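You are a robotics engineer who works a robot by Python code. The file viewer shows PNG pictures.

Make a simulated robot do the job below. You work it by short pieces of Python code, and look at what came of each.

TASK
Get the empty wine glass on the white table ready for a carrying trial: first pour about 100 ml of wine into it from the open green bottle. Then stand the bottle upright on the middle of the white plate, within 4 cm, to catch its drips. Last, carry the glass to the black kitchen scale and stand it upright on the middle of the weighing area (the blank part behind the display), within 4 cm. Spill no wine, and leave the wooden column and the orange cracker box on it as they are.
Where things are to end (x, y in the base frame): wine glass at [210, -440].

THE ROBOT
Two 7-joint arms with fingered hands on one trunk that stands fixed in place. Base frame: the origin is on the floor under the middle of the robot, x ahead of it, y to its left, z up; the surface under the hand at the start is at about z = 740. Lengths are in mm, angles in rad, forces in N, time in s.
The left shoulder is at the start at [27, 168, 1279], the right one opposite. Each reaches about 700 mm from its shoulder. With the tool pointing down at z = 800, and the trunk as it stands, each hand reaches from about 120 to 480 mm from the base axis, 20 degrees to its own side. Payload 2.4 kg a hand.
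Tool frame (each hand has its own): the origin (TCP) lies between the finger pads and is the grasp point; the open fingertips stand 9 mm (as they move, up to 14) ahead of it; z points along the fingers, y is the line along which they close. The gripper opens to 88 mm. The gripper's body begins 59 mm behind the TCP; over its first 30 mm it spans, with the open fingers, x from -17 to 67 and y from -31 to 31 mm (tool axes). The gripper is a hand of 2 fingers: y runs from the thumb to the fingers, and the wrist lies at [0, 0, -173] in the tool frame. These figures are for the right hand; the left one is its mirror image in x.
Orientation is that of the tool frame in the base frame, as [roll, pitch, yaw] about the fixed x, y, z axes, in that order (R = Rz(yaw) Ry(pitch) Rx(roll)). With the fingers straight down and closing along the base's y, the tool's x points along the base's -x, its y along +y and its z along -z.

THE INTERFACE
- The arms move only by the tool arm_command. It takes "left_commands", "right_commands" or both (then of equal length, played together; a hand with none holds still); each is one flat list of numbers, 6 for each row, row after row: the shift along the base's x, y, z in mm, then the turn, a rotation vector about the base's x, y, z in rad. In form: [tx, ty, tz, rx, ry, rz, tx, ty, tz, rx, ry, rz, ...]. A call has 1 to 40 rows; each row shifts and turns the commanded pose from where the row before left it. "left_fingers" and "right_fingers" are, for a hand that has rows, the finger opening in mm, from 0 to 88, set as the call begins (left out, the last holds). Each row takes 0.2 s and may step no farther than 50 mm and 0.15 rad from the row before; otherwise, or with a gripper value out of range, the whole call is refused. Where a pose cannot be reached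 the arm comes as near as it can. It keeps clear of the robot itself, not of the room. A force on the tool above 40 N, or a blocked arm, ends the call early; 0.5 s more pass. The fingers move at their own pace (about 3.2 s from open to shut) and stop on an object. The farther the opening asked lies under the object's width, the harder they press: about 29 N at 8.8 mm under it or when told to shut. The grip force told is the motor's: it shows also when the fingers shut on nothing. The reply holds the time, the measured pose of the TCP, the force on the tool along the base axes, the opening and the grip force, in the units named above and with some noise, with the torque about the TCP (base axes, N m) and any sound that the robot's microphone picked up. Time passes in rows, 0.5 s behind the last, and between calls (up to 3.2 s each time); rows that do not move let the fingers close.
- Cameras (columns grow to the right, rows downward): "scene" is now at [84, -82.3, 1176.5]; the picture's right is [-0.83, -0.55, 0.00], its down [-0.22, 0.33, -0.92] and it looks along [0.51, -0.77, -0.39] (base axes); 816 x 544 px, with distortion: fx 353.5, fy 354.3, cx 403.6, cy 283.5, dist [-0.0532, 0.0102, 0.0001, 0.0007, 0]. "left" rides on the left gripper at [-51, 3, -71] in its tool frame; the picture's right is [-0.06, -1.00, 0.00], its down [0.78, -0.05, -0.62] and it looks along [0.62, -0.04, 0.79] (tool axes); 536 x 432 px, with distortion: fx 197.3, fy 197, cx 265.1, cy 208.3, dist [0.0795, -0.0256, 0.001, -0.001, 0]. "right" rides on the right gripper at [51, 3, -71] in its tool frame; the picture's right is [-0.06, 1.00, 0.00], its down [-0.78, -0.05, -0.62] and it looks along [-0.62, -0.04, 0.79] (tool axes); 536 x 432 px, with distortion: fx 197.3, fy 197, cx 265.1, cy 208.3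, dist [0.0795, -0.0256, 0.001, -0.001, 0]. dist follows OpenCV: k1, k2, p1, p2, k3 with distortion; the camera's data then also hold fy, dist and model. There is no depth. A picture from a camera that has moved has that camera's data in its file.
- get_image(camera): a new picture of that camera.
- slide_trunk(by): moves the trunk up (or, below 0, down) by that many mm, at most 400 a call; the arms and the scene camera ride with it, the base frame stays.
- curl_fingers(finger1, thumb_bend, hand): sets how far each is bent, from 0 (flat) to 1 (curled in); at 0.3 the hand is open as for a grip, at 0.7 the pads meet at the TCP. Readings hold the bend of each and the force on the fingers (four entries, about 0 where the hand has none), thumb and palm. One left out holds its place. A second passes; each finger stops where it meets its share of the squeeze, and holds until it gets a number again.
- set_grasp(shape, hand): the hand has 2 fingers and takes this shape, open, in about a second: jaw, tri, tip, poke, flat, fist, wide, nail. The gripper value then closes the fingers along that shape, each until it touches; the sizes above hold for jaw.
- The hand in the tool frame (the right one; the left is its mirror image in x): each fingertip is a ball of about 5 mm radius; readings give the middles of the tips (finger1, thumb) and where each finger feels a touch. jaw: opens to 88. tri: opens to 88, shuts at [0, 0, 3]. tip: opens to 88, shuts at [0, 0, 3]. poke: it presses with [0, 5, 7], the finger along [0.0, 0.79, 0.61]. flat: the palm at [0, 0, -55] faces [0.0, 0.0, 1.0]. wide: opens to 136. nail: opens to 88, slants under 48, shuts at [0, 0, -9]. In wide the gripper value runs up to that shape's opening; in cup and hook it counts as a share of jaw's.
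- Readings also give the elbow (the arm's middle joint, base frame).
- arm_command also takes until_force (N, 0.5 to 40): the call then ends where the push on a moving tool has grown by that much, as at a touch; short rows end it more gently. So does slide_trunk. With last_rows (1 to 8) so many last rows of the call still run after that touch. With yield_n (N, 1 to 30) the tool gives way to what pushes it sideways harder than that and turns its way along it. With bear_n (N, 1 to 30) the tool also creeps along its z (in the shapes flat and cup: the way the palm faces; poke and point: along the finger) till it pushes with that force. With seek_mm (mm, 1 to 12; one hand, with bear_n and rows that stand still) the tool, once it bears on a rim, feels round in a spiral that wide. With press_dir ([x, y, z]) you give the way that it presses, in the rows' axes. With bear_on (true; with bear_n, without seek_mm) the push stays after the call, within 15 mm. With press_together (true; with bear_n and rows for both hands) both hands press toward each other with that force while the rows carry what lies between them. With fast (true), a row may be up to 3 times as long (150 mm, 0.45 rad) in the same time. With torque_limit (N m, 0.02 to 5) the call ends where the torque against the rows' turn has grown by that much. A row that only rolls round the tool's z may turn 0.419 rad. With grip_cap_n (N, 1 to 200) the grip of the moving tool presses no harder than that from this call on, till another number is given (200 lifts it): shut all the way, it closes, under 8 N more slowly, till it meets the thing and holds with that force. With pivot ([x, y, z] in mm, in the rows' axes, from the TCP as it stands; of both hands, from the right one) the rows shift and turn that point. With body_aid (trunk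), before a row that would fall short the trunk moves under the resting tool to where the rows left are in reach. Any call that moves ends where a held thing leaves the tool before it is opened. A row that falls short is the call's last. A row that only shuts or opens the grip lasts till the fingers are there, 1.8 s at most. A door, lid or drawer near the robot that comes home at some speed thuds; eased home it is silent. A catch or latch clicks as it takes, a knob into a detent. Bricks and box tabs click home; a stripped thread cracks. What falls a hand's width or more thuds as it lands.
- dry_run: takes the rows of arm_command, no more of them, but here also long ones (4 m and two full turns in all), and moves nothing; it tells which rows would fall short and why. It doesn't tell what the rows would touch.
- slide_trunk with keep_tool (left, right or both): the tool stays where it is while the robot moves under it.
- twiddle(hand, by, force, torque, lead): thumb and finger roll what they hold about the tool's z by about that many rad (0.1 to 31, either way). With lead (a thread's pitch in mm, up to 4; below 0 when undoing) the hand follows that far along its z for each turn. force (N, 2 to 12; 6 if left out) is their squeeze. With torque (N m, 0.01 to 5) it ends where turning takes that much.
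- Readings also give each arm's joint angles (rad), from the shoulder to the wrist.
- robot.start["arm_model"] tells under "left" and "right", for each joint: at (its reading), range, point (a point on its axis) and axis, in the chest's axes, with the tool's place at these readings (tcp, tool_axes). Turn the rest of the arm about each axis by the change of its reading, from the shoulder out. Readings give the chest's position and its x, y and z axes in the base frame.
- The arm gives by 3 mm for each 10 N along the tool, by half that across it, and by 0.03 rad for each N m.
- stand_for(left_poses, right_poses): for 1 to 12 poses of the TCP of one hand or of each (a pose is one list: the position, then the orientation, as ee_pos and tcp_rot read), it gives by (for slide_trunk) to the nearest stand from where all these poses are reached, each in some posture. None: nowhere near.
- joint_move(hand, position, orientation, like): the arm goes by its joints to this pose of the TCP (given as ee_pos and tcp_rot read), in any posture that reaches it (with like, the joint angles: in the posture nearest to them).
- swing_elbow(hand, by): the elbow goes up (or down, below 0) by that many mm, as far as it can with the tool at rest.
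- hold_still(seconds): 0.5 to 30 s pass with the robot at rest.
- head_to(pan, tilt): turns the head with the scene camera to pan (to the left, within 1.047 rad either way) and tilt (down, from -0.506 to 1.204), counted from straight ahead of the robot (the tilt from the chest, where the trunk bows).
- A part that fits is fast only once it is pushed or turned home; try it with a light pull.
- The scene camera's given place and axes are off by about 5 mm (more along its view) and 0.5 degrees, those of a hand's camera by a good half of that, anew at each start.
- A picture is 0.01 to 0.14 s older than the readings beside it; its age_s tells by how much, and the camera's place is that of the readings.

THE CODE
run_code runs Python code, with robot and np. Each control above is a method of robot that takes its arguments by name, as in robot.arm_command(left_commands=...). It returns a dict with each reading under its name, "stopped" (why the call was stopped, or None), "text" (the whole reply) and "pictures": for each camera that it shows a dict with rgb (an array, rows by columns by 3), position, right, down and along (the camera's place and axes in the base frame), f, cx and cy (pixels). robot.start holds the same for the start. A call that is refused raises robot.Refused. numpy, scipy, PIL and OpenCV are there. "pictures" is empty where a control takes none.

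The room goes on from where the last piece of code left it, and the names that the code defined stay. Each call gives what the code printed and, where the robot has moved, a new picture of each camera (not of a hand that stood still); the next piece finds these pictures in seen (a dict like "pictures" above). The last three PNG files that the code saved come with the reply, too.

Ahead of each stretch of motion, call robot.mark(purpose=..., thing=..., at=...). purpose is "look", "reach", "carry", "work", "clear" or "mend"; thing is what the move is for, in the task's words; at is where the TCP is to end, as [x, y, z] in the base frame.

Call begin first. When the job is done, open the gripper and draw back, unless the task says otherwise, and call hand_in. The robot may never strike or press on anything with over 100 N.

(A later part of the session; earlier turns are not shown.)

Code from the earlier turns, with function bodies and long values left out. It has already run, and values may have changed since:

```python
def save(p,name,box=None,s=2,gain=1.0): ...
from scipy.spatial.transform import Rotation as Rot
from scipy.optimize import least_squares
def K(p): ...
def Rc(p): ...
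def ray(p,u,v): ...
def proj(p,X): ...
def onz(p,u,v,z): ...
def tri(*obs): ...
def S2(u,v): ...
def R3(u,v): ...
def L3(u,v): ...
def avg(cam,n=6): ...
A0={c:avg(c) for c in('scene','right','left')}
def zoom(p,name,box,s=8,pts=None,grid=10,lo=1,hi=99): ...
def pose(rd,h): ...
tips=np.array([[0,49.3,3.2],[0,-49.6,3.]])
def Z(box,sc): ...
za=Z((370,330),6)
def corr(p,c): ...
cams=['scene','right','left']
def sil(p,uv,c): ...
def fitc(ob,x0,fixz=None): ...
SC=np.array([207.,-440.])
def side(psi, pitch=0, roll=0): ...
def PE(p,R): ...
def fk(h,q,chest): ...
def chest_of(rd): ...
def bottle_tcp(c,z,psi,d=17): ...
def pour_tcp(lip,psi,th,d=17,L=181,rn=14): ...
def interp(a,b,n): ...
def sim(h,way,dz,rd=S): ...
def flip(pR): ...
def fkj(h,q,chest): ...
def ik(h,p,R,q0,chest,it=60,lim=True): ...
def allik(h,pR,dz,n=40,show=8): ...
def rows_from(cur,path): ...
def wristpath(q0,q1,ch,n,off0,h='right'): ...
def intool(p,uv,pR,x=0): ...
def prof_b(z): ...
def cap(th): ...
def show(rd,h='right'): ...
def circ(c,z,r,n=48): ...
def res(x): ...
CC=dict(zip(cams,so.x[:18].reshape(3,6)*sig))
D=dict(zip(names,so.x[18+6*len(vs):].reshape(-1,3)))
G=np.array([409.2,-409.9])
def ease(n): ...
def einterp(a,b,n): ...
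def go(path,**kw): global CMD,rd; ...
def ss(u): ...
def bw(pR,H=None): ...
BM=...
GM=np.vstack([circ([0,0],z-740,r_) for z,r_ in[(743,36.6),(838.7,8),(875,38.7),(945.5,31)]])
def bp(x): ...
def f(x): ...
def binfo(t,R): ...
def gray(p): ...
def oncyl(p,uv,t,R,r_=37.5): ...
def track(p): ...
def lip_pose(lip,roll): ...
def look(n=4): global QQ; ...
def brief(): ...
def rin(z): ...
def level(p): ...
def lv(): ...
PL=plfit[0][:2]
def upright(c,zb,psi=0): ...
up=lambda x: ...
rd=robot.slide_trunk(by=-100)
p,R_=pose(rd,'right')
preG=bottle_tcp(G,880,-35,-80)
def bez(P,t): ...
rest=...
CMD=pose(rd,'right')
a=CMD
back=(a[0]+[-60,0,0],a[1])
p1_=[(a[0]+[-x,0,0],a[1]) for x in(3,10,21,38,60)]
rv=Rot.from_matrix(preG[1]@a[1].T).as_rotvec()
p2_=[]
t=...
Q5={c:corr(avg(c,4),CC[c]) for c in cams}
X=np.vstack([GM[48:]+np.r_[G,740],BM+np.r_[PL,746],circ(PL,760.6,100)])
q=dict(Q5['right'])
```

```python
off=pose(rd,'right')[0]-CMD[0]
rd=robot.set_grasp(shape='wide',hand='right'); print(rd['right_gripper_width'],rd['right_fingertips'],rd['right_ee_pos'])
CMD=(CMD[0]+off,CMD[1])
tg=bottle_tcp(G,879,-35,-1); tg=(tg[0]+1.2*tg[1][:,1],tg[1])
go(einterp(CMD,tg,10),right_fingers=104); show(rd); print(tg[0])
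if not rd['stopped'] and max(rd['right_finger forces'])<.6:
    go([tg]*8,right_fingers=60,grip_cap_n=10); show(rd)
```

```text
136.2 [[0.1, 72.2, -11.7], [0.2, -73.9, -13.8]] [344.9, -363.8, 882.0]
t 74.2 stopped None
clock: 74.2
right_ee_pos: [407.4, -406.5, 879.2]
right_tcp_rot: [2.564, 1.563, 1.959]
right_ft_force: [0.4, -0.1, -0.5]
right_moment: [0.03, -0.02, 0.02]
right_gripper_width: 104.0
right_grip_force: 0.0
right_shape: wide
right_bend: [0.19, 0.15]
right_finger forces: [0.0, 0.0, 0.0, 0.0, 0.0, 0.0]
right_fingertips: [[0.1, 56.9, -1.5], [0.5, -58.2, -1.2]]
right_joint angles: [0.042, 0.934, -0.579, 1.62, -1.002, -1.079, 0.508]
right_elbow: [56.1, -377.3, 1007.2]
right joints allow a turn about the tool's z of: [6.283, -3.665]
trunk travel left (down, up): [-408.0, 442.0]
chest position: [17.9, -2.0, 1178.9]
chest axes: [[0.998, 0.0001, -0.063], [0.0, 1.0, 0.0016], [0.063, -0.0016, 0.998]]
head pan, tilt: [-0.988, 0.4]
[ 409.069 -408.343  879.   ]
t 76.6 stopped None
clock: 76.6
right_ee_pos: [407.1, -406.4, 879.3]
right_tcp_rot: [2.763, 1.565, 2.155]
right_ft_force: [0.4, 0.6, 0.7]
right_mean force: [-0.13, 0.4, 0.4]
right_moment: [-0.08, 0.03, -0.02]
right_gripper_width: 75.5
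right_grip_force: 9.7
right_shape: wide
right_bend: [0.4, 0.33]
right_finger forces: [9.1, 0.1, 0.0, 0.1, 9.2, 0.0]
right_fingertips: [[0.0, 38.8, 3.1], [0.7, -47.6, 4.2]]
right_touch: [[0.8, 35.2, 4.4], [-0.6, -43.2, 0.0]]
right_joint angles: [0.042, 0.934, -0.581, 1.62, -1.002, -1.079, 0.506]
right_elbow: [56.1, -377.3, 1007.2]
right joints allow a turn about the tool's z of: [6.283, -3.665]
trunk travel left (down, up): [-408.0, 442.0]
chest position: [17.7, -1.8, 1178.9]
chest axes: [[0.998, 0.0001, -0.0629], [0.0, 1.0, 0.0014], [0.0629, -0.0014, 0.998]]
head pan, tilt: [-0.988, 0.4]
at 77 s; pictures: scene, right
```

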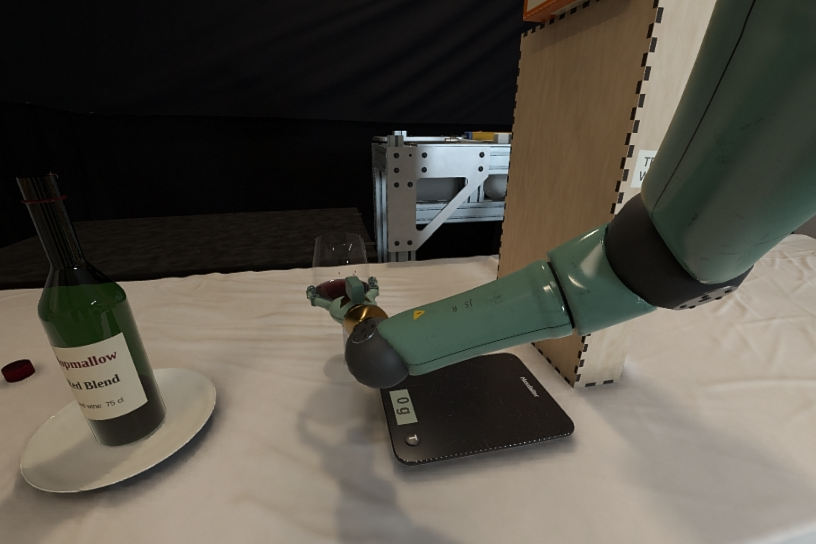

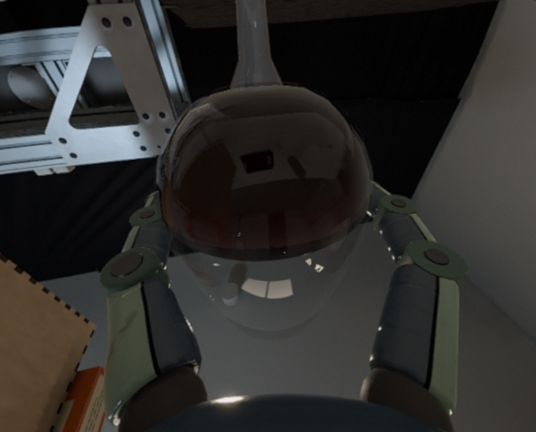

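```python
Q6={c:corr(avg(c,4),CC[c]) for c in cams}; pG,RG=pose(rd,'right')
print(RG.T@(np.r_[G,879]-pG))
GM=np.vstack([circ([0,0],z-740,r_) for z,r_ in[(743,36.6),(838.7,8),(872,38.5),(945.5,31.3)]])
X=np.vstack([GM+np.r_[G,740],pG+np.array(rd['right_fingertips'])@RG.T])
q=dict(Q6['right']); q['f32']=255*(q['f32']/255)**.6
zoom(q,'a.png',(80,0,480,380),3,pts=proj(q,X[48:]),grid=20)
zoom(Q6['scene'],'b.png',(280,215,420,395),6,pts=proj(Q6['scene'],X),grid=20)
zoom(Q6['left'],'c.png',(390,0,536,140),7,pts=proj(Q6['left'],X),grid=20)
```

```text
[ 0.276 -1.674  3.725]
at 77 s; pictures: a.png, b.png, c.png
```

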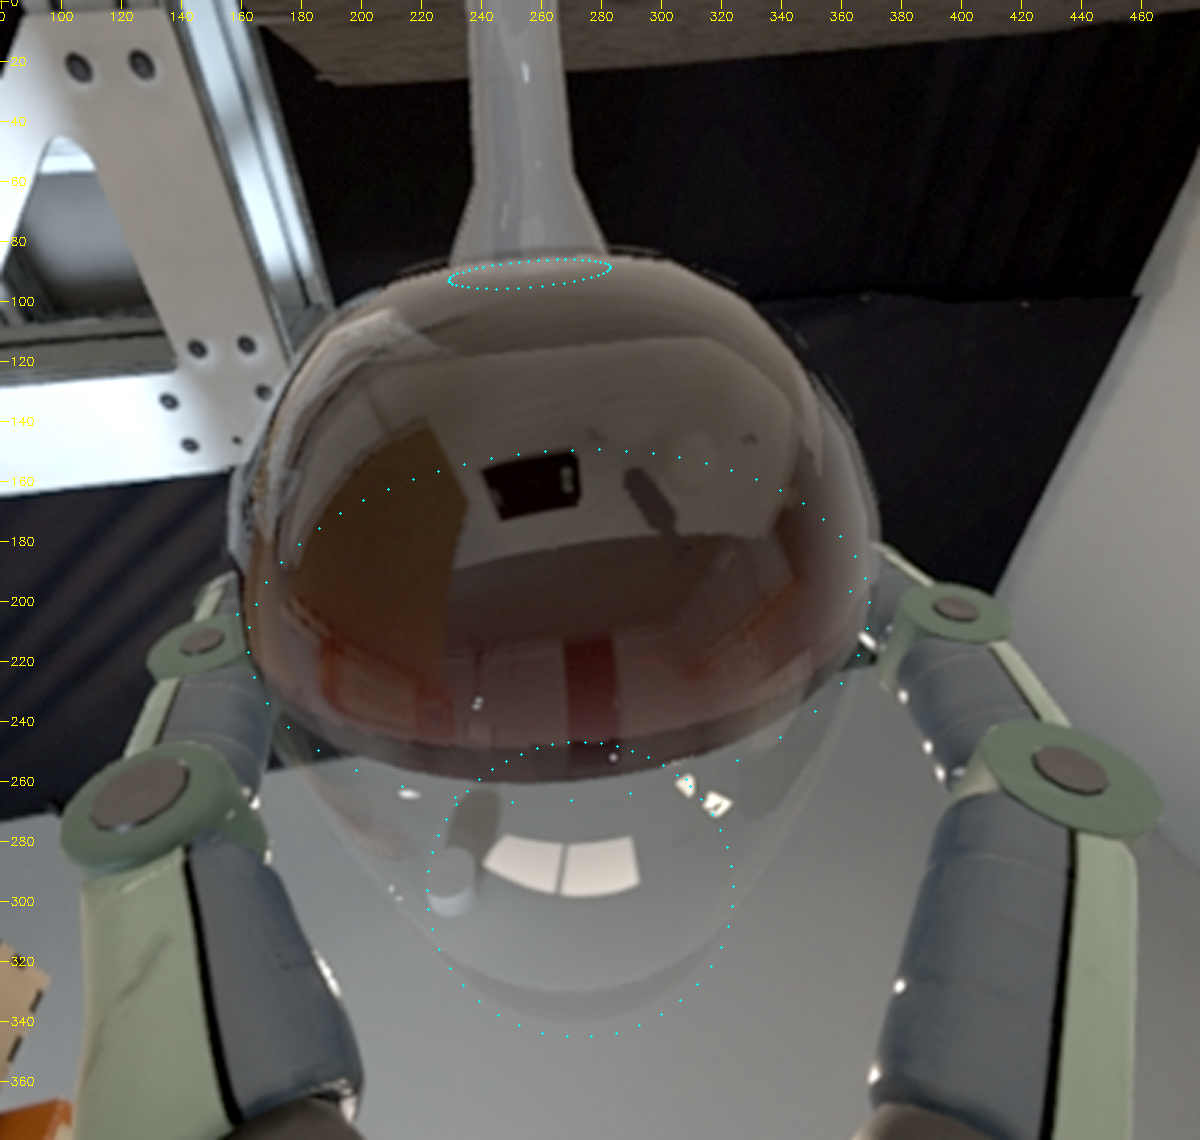

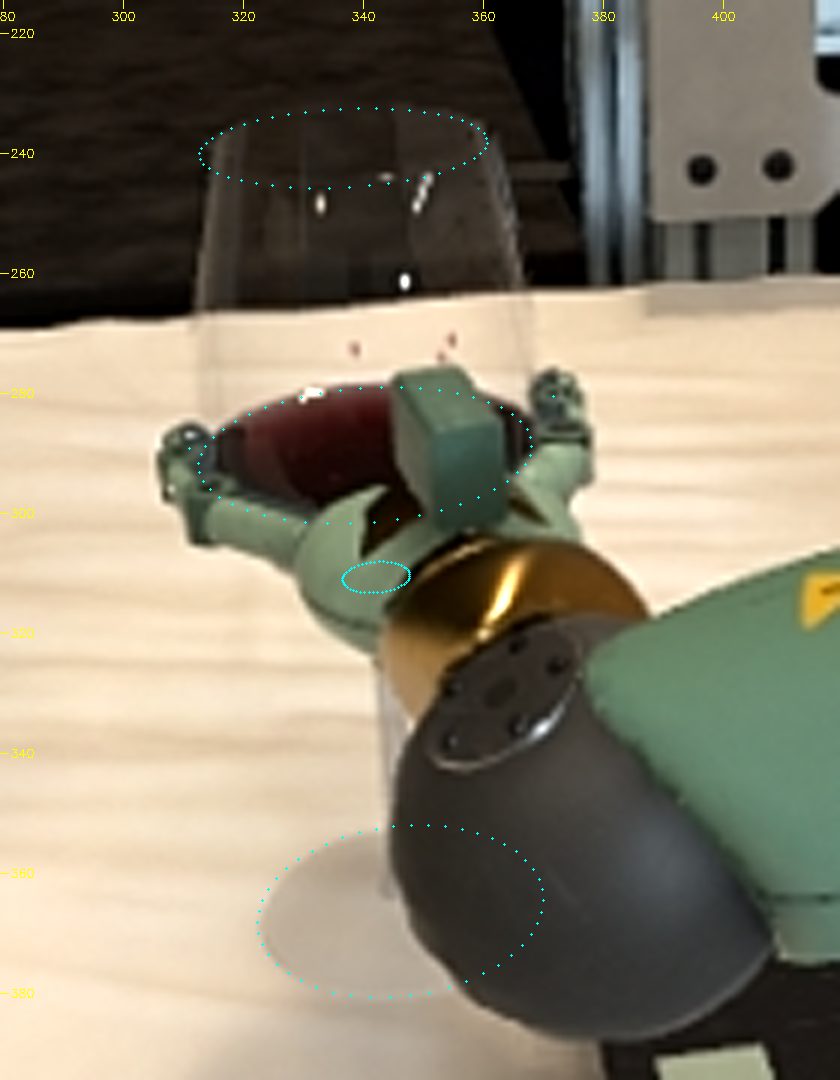

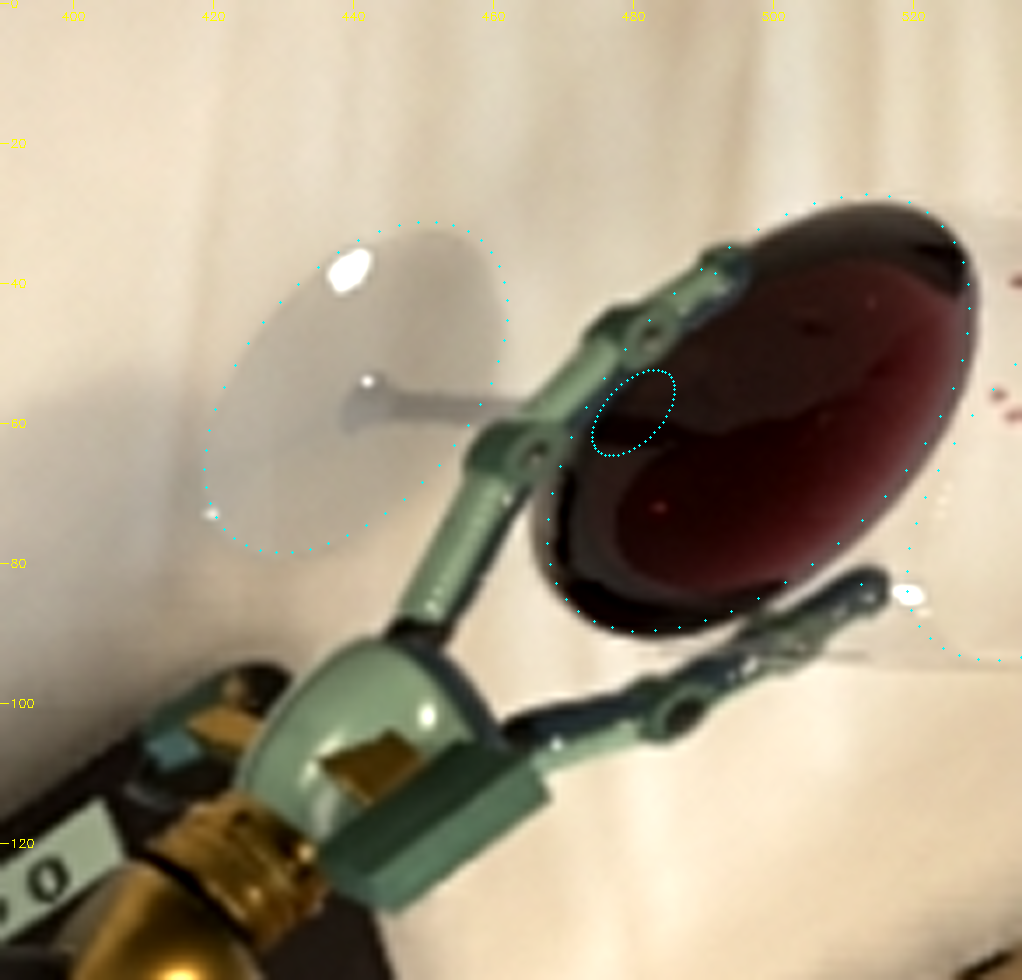

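```python
CMD=(pG,CMD[1])
HG=np.array([0,-3.,4.2])
def glass_tcp(c,z,psi): R=side(psi); return np.r_[c,z]-R@HG,R
SC=np.array([207.5,-441.5])
robot.mark(purpose='carry',thing='wine glass',at=glass_tcp(SC,898,-50)[0].tolist())
upG=(CMD[0]+[0,0,45],CMD[1])
go(einterp(CMD,upG,9)+[upG]*3); show(rd)
Q7={c:corr(avg(c,3),CC[c]) for c in cams}; p7,R7=pose(rd,'right')
def gpts(pR): return (GM+np.r_[G,740]-pG)@RG@pR[1].T+pR[0]
X=gpts((p7,R7))
q=dict(Q7['right']); q['f32']=255*(q['f32']/255)**.6
zoom(q,'a.png',(80,0,480,380),3,pts=proj(q,X[48:]),grid=20)
zoom(Q7['scene'],'b.png',(280,180,420,395),5,pts=proj(Q7['scene'],X),grid=20)
zoom(Q7['left'],'c.png',(390,0,536,140),7,pts=proj(Q7['left'],X),grid=20)
```

```text
t 79.1 stopped None
clock: 79.1
right_ee_pos: [408.7, -406.7, 924.6]
right_tcp_rot: [-2.507, 1.569, -3.114]
right_ft_force: [-0.6, 0.8, -1.9]
right_mean force: [0.2, -0.16, -2.28]
right_moment: [-0.04, 0.02, 0.05]
right_gripper_width: 75.5
right_grip_force: 9.9
right_shape: wide
right_bend: [0.4, 0.33]
right_finger forces: [9.1, 0.1, 0.0, 0.0, 9.2, 0.0]
right_fingertips: [[-0.6, 38.8, 3.6], [0.7, -47.6, 4.2]]
right_touch: [[0.1, 34.6, 4.0], [-0.4, -43.6, -0.2]]
right_joint angles: [0.007, 1.038, -0.513, 1.796, -0.873, -1.122, 0.393]
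right_elbow: [46.5, -395.6, 1027.9]
right joints allow a turn about the tool's z of: [5.411, -3.665]
trunk travel left (down, up): [-408.0, 442.0]
chest position: [18.1, -2.3, 1178.9]
chest axes: [[0.998, 0.0001, -0.0632], [0.0, 1.0, 0.0018], [0.0632, -0.0018, 0.998]]
head pan, tilt: [-0.988, 0.4]
at 79 s; pictures: scene, right, a.png, b.png, c.png
```

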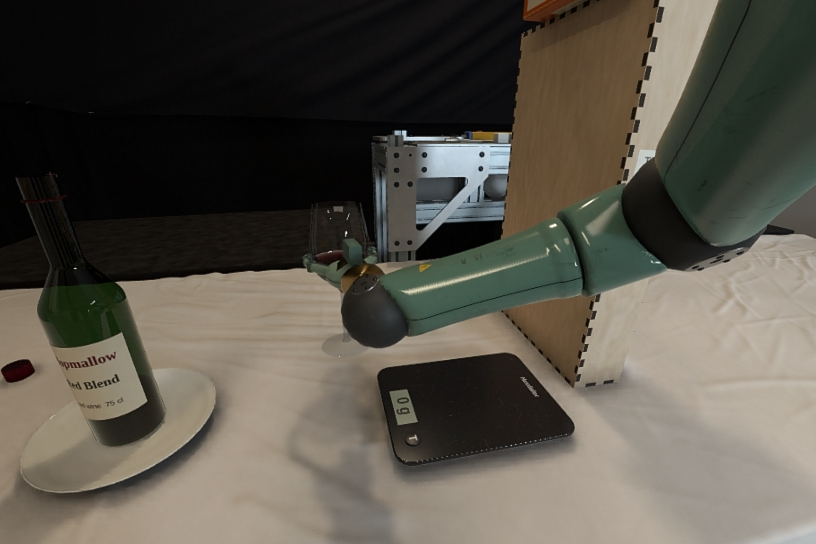

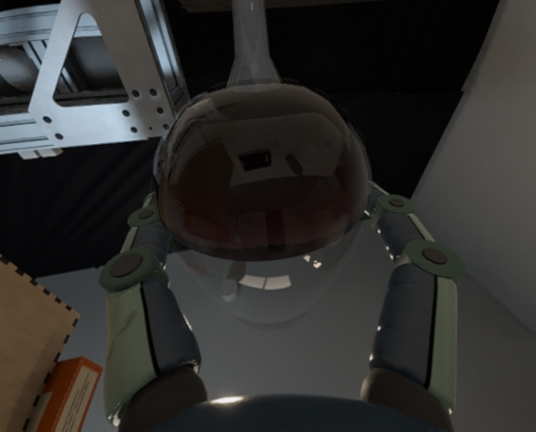

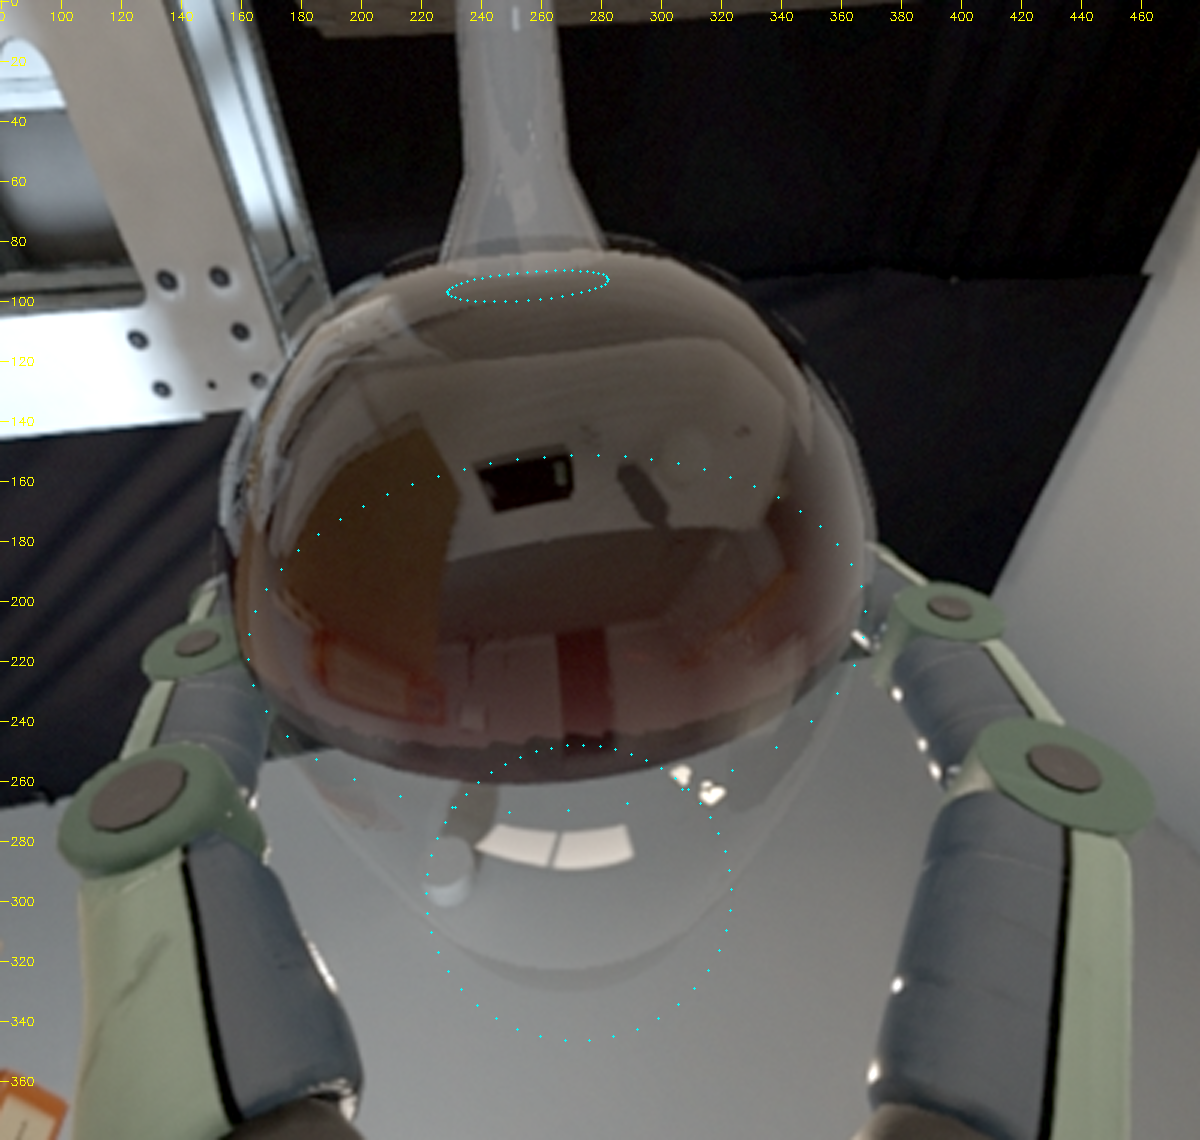

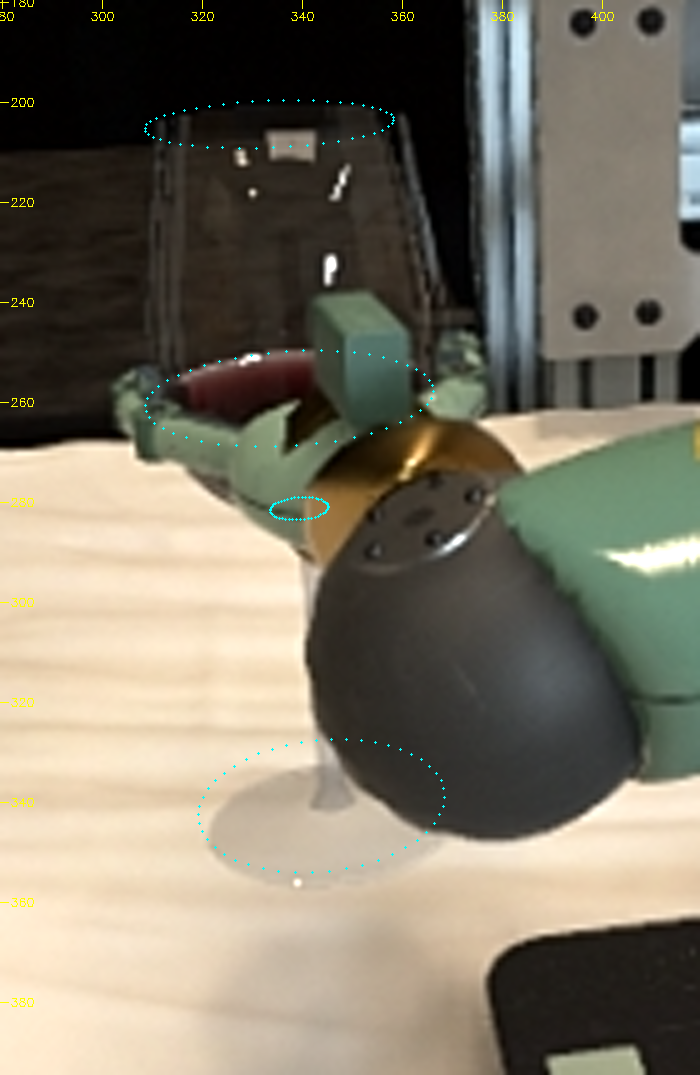

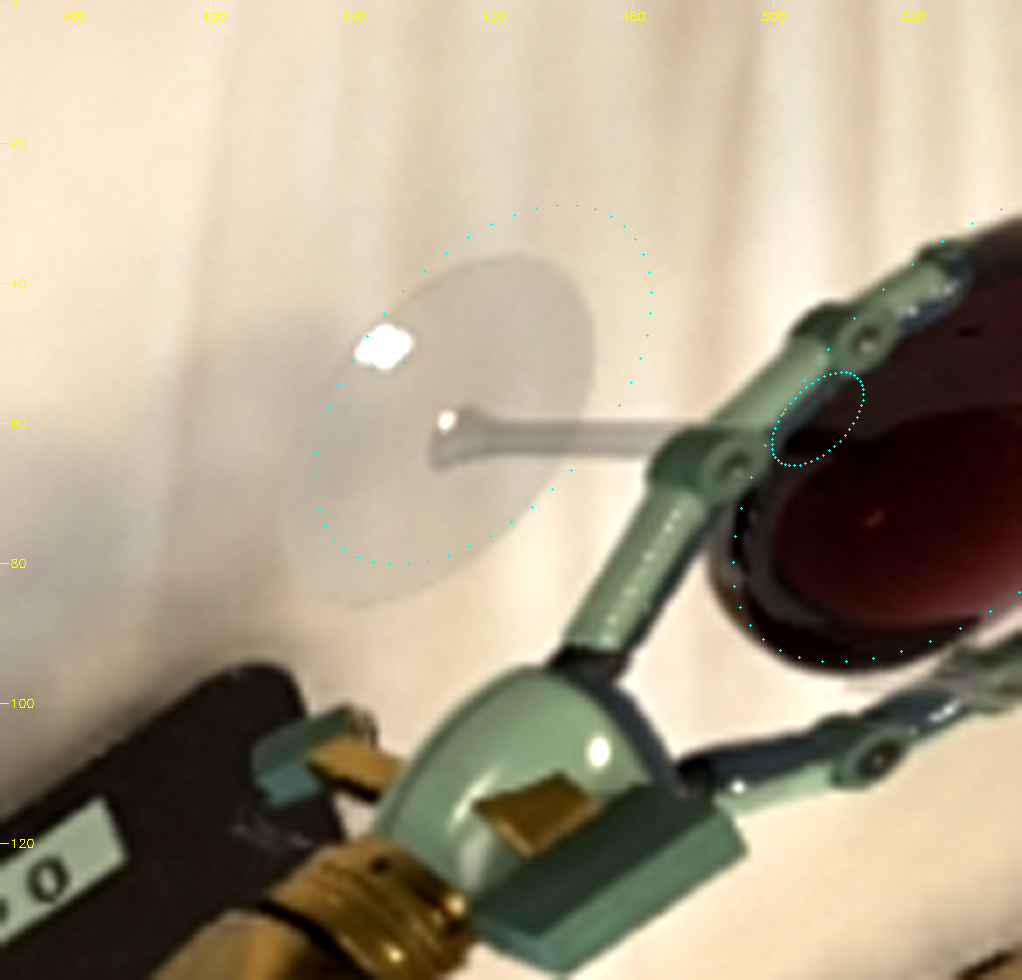

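```python
def fitglass(pR,circs,axis_pts,x0=None):
    t0=pR[0]+pR[1]@(RG.T@(np.r_[G,740]-pG))
    def gp(x): return t0+x[:3],Rot.from_rotvec([x[3],x[4],0]).as_matrix()
    def f(x):
        t,R=gp(x); a=R[:,2]; e=[]
        for p,uvs,z,r_ in circs:
            C=proj(p,t+circ([0,0],z,r_,180)@R.T).astype(np.float64); c=C.mean(0)
            for uv in uvs:
                i=np.argmin(np.linalg.norm(C-uv,axis=1)); tn=C[(i+1)%180]-C[i-1]; n_=np.array([tn[1],-tn[0]])/np.linalg.norm(tn); e.append((np.array(uv)-C[i])@n_)
        for p,uv in axis_pts:
            o,d=ray(p,*uv); n_=np.cross(d,a); e.append((o-t)@n_/np.linalg.norm(n_))
        e.append(((pR[0]-t)@a-139.5)/2)
        return e
    so=least_squares(f,np.zeros(5),x_scale=[1,1,1,.01,.01],diff_step=None); t,R=gp(so.x)
    print('res',so.fun.round(1)); print('foot',t,'axis',R[:,2],'tilt',np.degrees(np.arccos(R[2,2])),'in tool',pR[1].T@(t-pR[0]),pR[1].T@R[:,2],'centre',pR[1].T@(t+139.5*R[:,2]-pR[0])); return t,R
wa=Z((80,0),3); wb=Z((280,180),5); wc=Z((390,0),7)
tg_,Rg_=fitglass((p7,R7),[(Q7['scene'],[wb(*x) for x in[(208,838),(240,795),(300,770),(230,872),(300,888),(380,876),(435,848)]],2,36.6),
 (Q7['left'],[wc(*x) for x in[(515,253),(570,280),(596,355),(575,455),(500,550),(420,597),(350,607),(295,565),(278,490),(420,292)]],2,36.6),
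 (Q7['right'],[wa(*x) for x in[(570,990),(500,972),(640,972),(450,930),(690,930)]],205.5,31.3),
 (Q7['scene'],[wb(*x) for x in[(160,127),(404,117)]],205.5,31.3)],
 [(Q7['right'],wa(507,10)),(Q7['right'],wa(517,165)),(Q7['left'],wc(600,438)),(Q7['scene'],wb(333,800))])
```

```text
res [-0.3 -0.2 -0.5 -0.7 -0.5 -0.   0.4 -0.1  0.2 -0.4 -1.5 -1.4 -0.8 -0.4  0.5 -0.6  0.8 -0.1 -0.5 -0.1  0.1  0.3  1.  -2.6 -1.7 -1.4  0.8 -0.  -0.1]
foot [ 401.492 -405.831  785.293] axis [ 0.073 -0.048  0.996] tilt 5.015430441625635 in tool [139.32   -3.249  -6.215] [-0.996  0.002  0.086] centre [ 0.336 -3.038  5.774]
at 79 s; pictures: none, as the robot has not moved
```

```python
Q={c:corr(A0[c],CC[c]) for c in cams}
cs=np.array([onz(Q['scene'],*za(*xy),758.5) for xy in[(42,547),(800,430),(1160,965),(158,1170)]]); print('blank middle',((cs[1]+cs[2])/2+(D['d2']+D['d3'])/2)/2)
CMD=(p7,CMD[1]); a=CMD
Rs=side(-50); pe=np.r_[SC,909]-Rs@np.array([0,-3.2,-6.2]); path=[]
for u in np.linspace(0,1,23)[1:]:
    t=10*u**3-15*u**4+6*u**5; p=a[0]+(pe-a[0])*t; p[2]=a[0][2]+(pe[2]-a[0][2])*ss((u-.65)/.35)
    path.append((p,side(-35-15*t)))
t=robot.dry_run(right_commands=rows_from(CMD,path+[(pe+[0,0,-13],Rs),(pe+[0,0,-13]-95*Rs[:,2],Rs)]))['text']; print(t)
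if t.startswith('every'):
    go(path+[path[-1]]*2); show(rd); print(pe)
    Q8={c:corr(avg(c,3),CC[c]) for c in cams}; p8,R8=pose(rd,'right')
    X=(tg_+GM@Rg_.T-p7)@R7@R8.T+p8
    q=dict(Q8['right']); q['f32']=255*(q['f32']/255)**.6
    zoom(q,'a.png',(80,0,480,380),3,pts=proj(q,X[48:]),grid=20)
    zoom(Q8['scene'],'b.png',(370,220,590,470),5,pts=proj(Q8['scene'],X),grid=20)
    zoom(Q8['left'],'c.png',(350,90,536,250),6,pts=proj(Q8['left'],X),grid=20)
```

```text
blank middle [ 205.431 -443.102  758.506]
every row is in reach
right fingertips at the last pose, as now bent (base frame): [[183.0, -351.0, 895.0], [118.0, -406.0, 894.0]]
t 84.0 stopped None
clock: 84.0
right_ee_pos: [213.6, -444.4, 908.1]
right_tcp_rot: [-2.622, 1.566, 2.797]
right_ft_force: [-0.9, -0.2, -3.5]
right_mean force: [0.09, -0.41, -2.3]
right_moment: [0.02, 0.01, 0.02]
right_gripper_width: 75.5
right_grip_force: 9.7
right_shape: wide
right_bend: [0.41, 0.32]
right_finger forces: [8.7, 0.0, 0.1, 0.0, 8.8, 0.0]
right_fingertips: [[0.5, 36.9, 4.0], [-1.0, -49.4, 3.0]]
right_touch: [[0.4, 34.1, 4.3], [0.3, -46.1, -0.1]]
right_joint angles: [-0.712, 1.346, -0.45, 2.079, -0.869, -1.751, 0.845]
right_elbow: [4.0, -430.0, 1111.6]
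right joints allow a turn about the tool's z of: [2.443, -3.84]
trunk travel left (down, up): [-408.0, 442.0]
chest position: [17.8, -2.8, 1180.3]
chest axes: [[0.998, 0.0001, -0.0625], [0.0, 1.0, 0.002], [0.0625, -0.002, 0.998]]
head pan, tilt: [-0.988, 0.4]
[ 213.937 -444.193  909.   ]
at 84 s; pictures: scene, right, a.png, b.png, c.png
```

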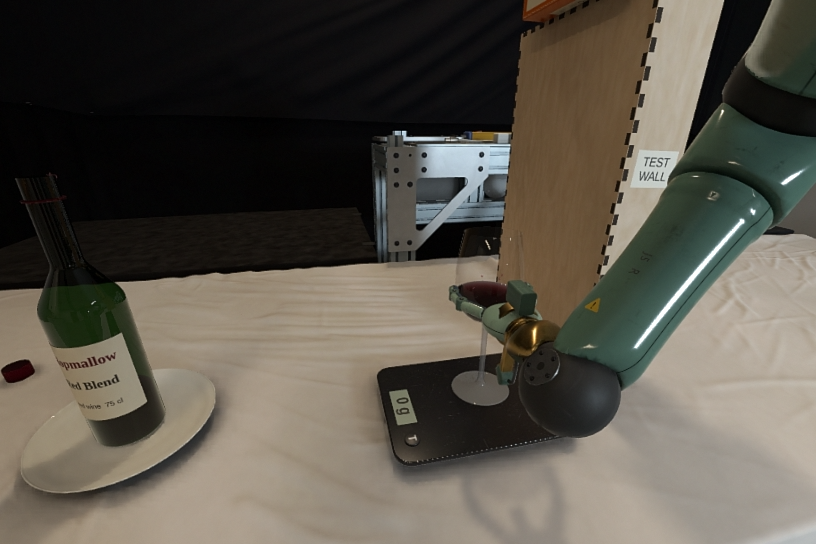

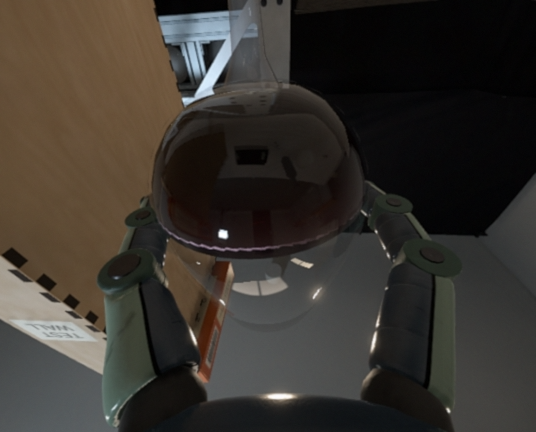

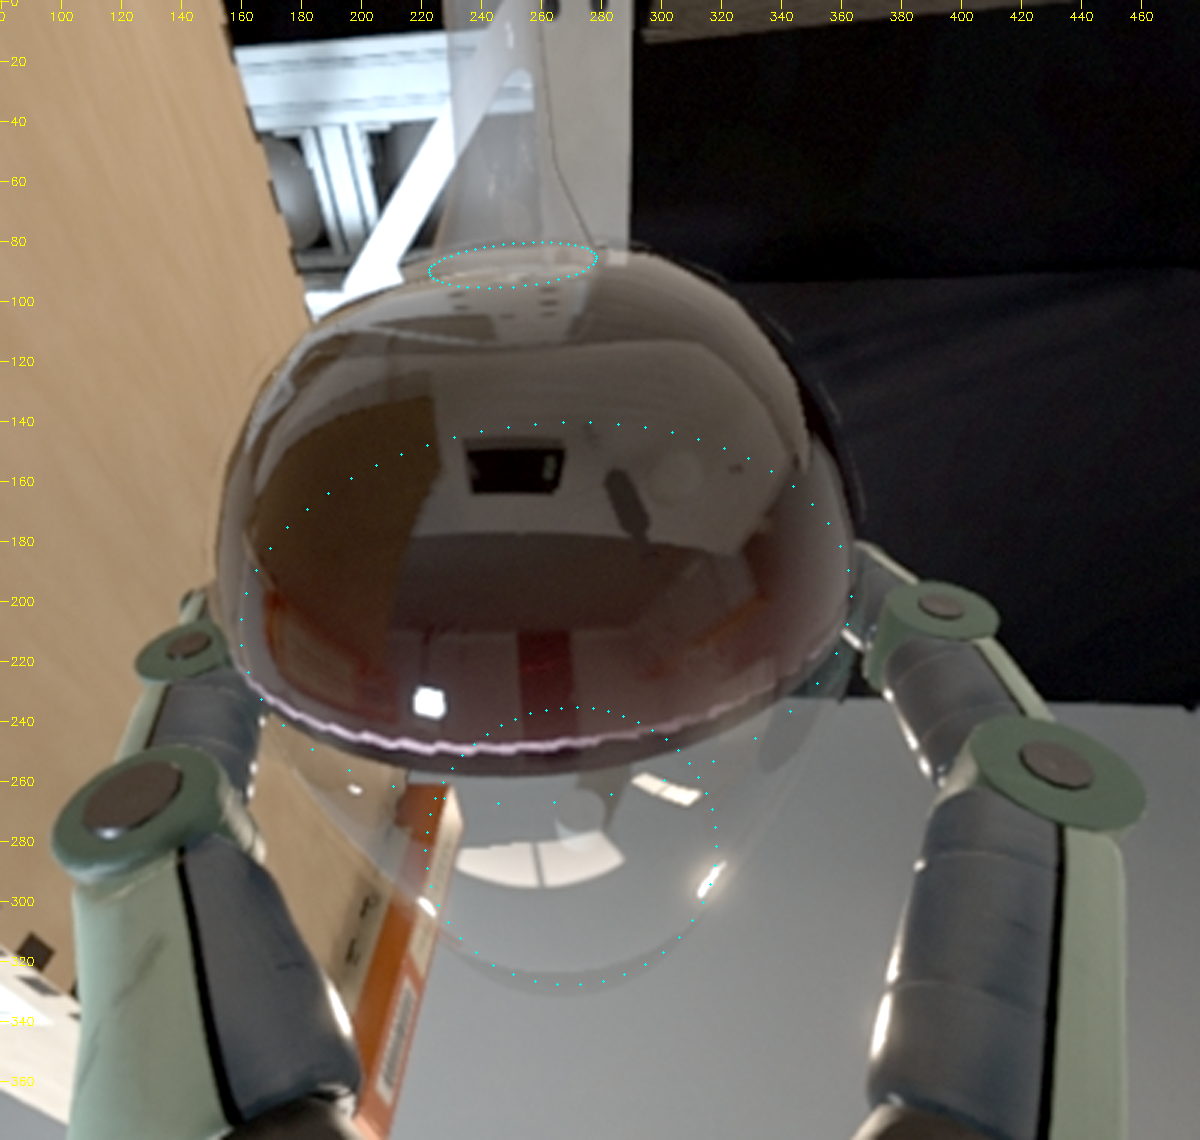

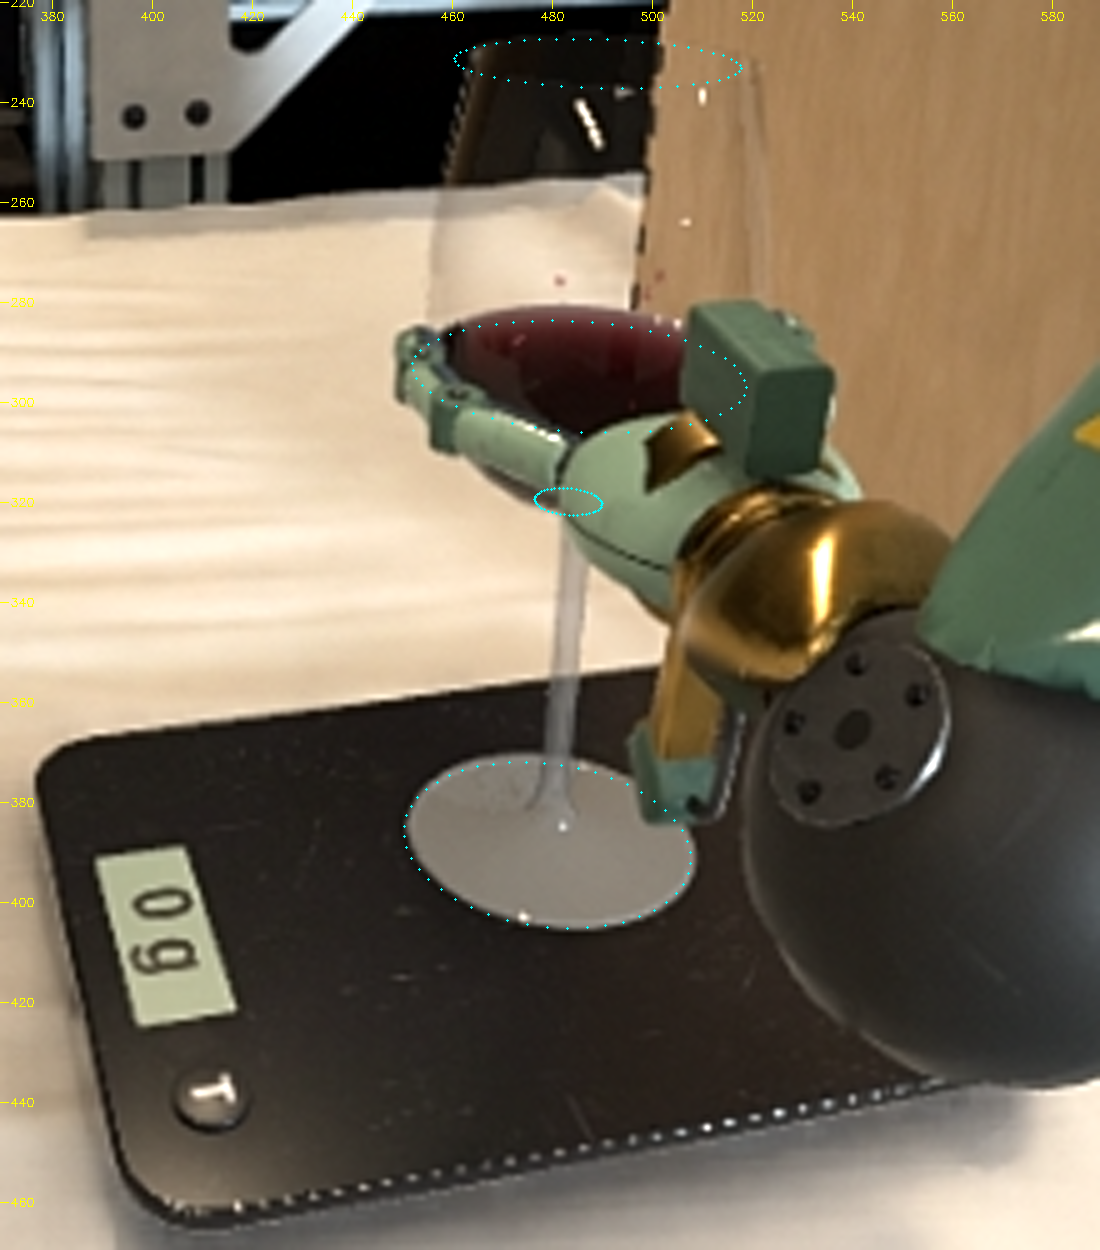

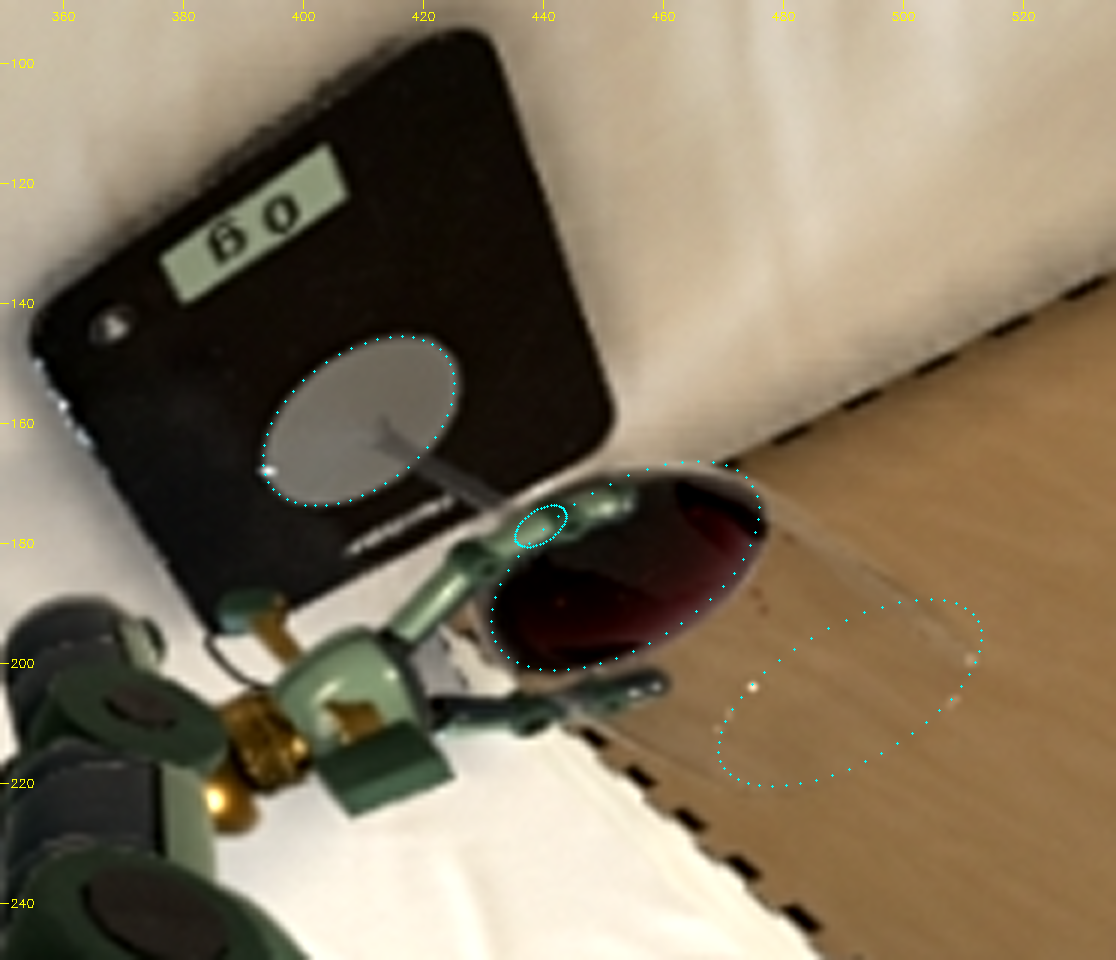

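```python
CMD=(p8,CMD[1])
go([(p8+[0,0,-z],CMD[1]) for z in [1.5,3.2,4.8]+list(np.arange(5.8,13.5,.7))],until_force=2.0); brief(); print(rd['right_ft_force'])
pc=pose(rd,'right')[0]
if rd['stopped'] and pc[2]<903:
    CMD=(pc,Rs); tg=(pc-11.5*Rs[:,2]+[0,0,-2.6],Rs)
    go(einterp(CMD,tg,7)+[tg]*3); show(rd)
Q9={c:corr(avg(c,3),CC[c]) for c in cams}; p9,R9=pose(rd,'right')
c9=(p9+R9@[0,-4.5,5.8])[:2]; print(c9); X=GM+np.r_[c9,758.5]
q=dict(Q9['right']); q['f32']=255*(q['f32']/255)**.6
zoom(q,'a.png',(80,0,480,380),3,pts=proj(q,X[48:]),grid=20)
zoom(Q9['scene'],'b.png',(370,220,590,470),5,pts=proj(Q9['scene'],X),grid=20)
zoom(Q9['left'],'c.png',(350,90,536,250),6,pts=proj(Q9['left'],X),grid=20)
```

```text
86.8 stopped in row 11 (right hand): the force on the tool changed by as much as was asked; the commanded pose now lies on the row's line, as far along as the tool got [213.4, -444.8, 899.4] None [-0.04, 0.0, 0.01] 75.5 []
[0.1, 0.8, -2.7]
t 88.8 stopped None
clock: 88.8
right_ee_pos: [204.2, -435.2, 896.3]
right_tcp_rot: [-2.257, 1.566, -3.123]
right_ft_force: [1.2, -1.1, 2.9]
right_mean force: [0.6, -0.6, 3.07]
right_moment: [0.0, 0.03, 0.03]
right_gripper_width: 75.5
right_grip_force: 10.7
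right_shape: wide
right_bend: [0.41, 0.32]
right_finger forces: [8.8, 0.0, 0.0, 0.0, 8.2, 0.1]
right_fingertips: [[0.5, 36.9, 4.0], [-1.0, -49.4, 3.0]]
right_touch: [[-0.2, 33.9, 4.9], [0.1, -45.3, -0.4]]
right_joint angles: [-0.67, 1.279, -0.504, 2.056, -0.929, -1.751, 0.824]
right_elbow: [-6.3, -422.9, 1091.8]
right joints allow a turn about the tool's z of: [2.443, -3.84]
trunk travel left (down, up): [-408.0, 442.0]
chest position: [17.6, -2.3, 1180.4]
chest axes: [[0.9981, 0.0001, -0.0624], [0.0, 1.0, 0.0016], [0.0624, -0.0016, 0.9981]]
head pan, tilt: [-0.988, 0.4]
[ 204.53  -442.534]
at 89 s; pictures: scene, right, a.png, b.png, c.png
```

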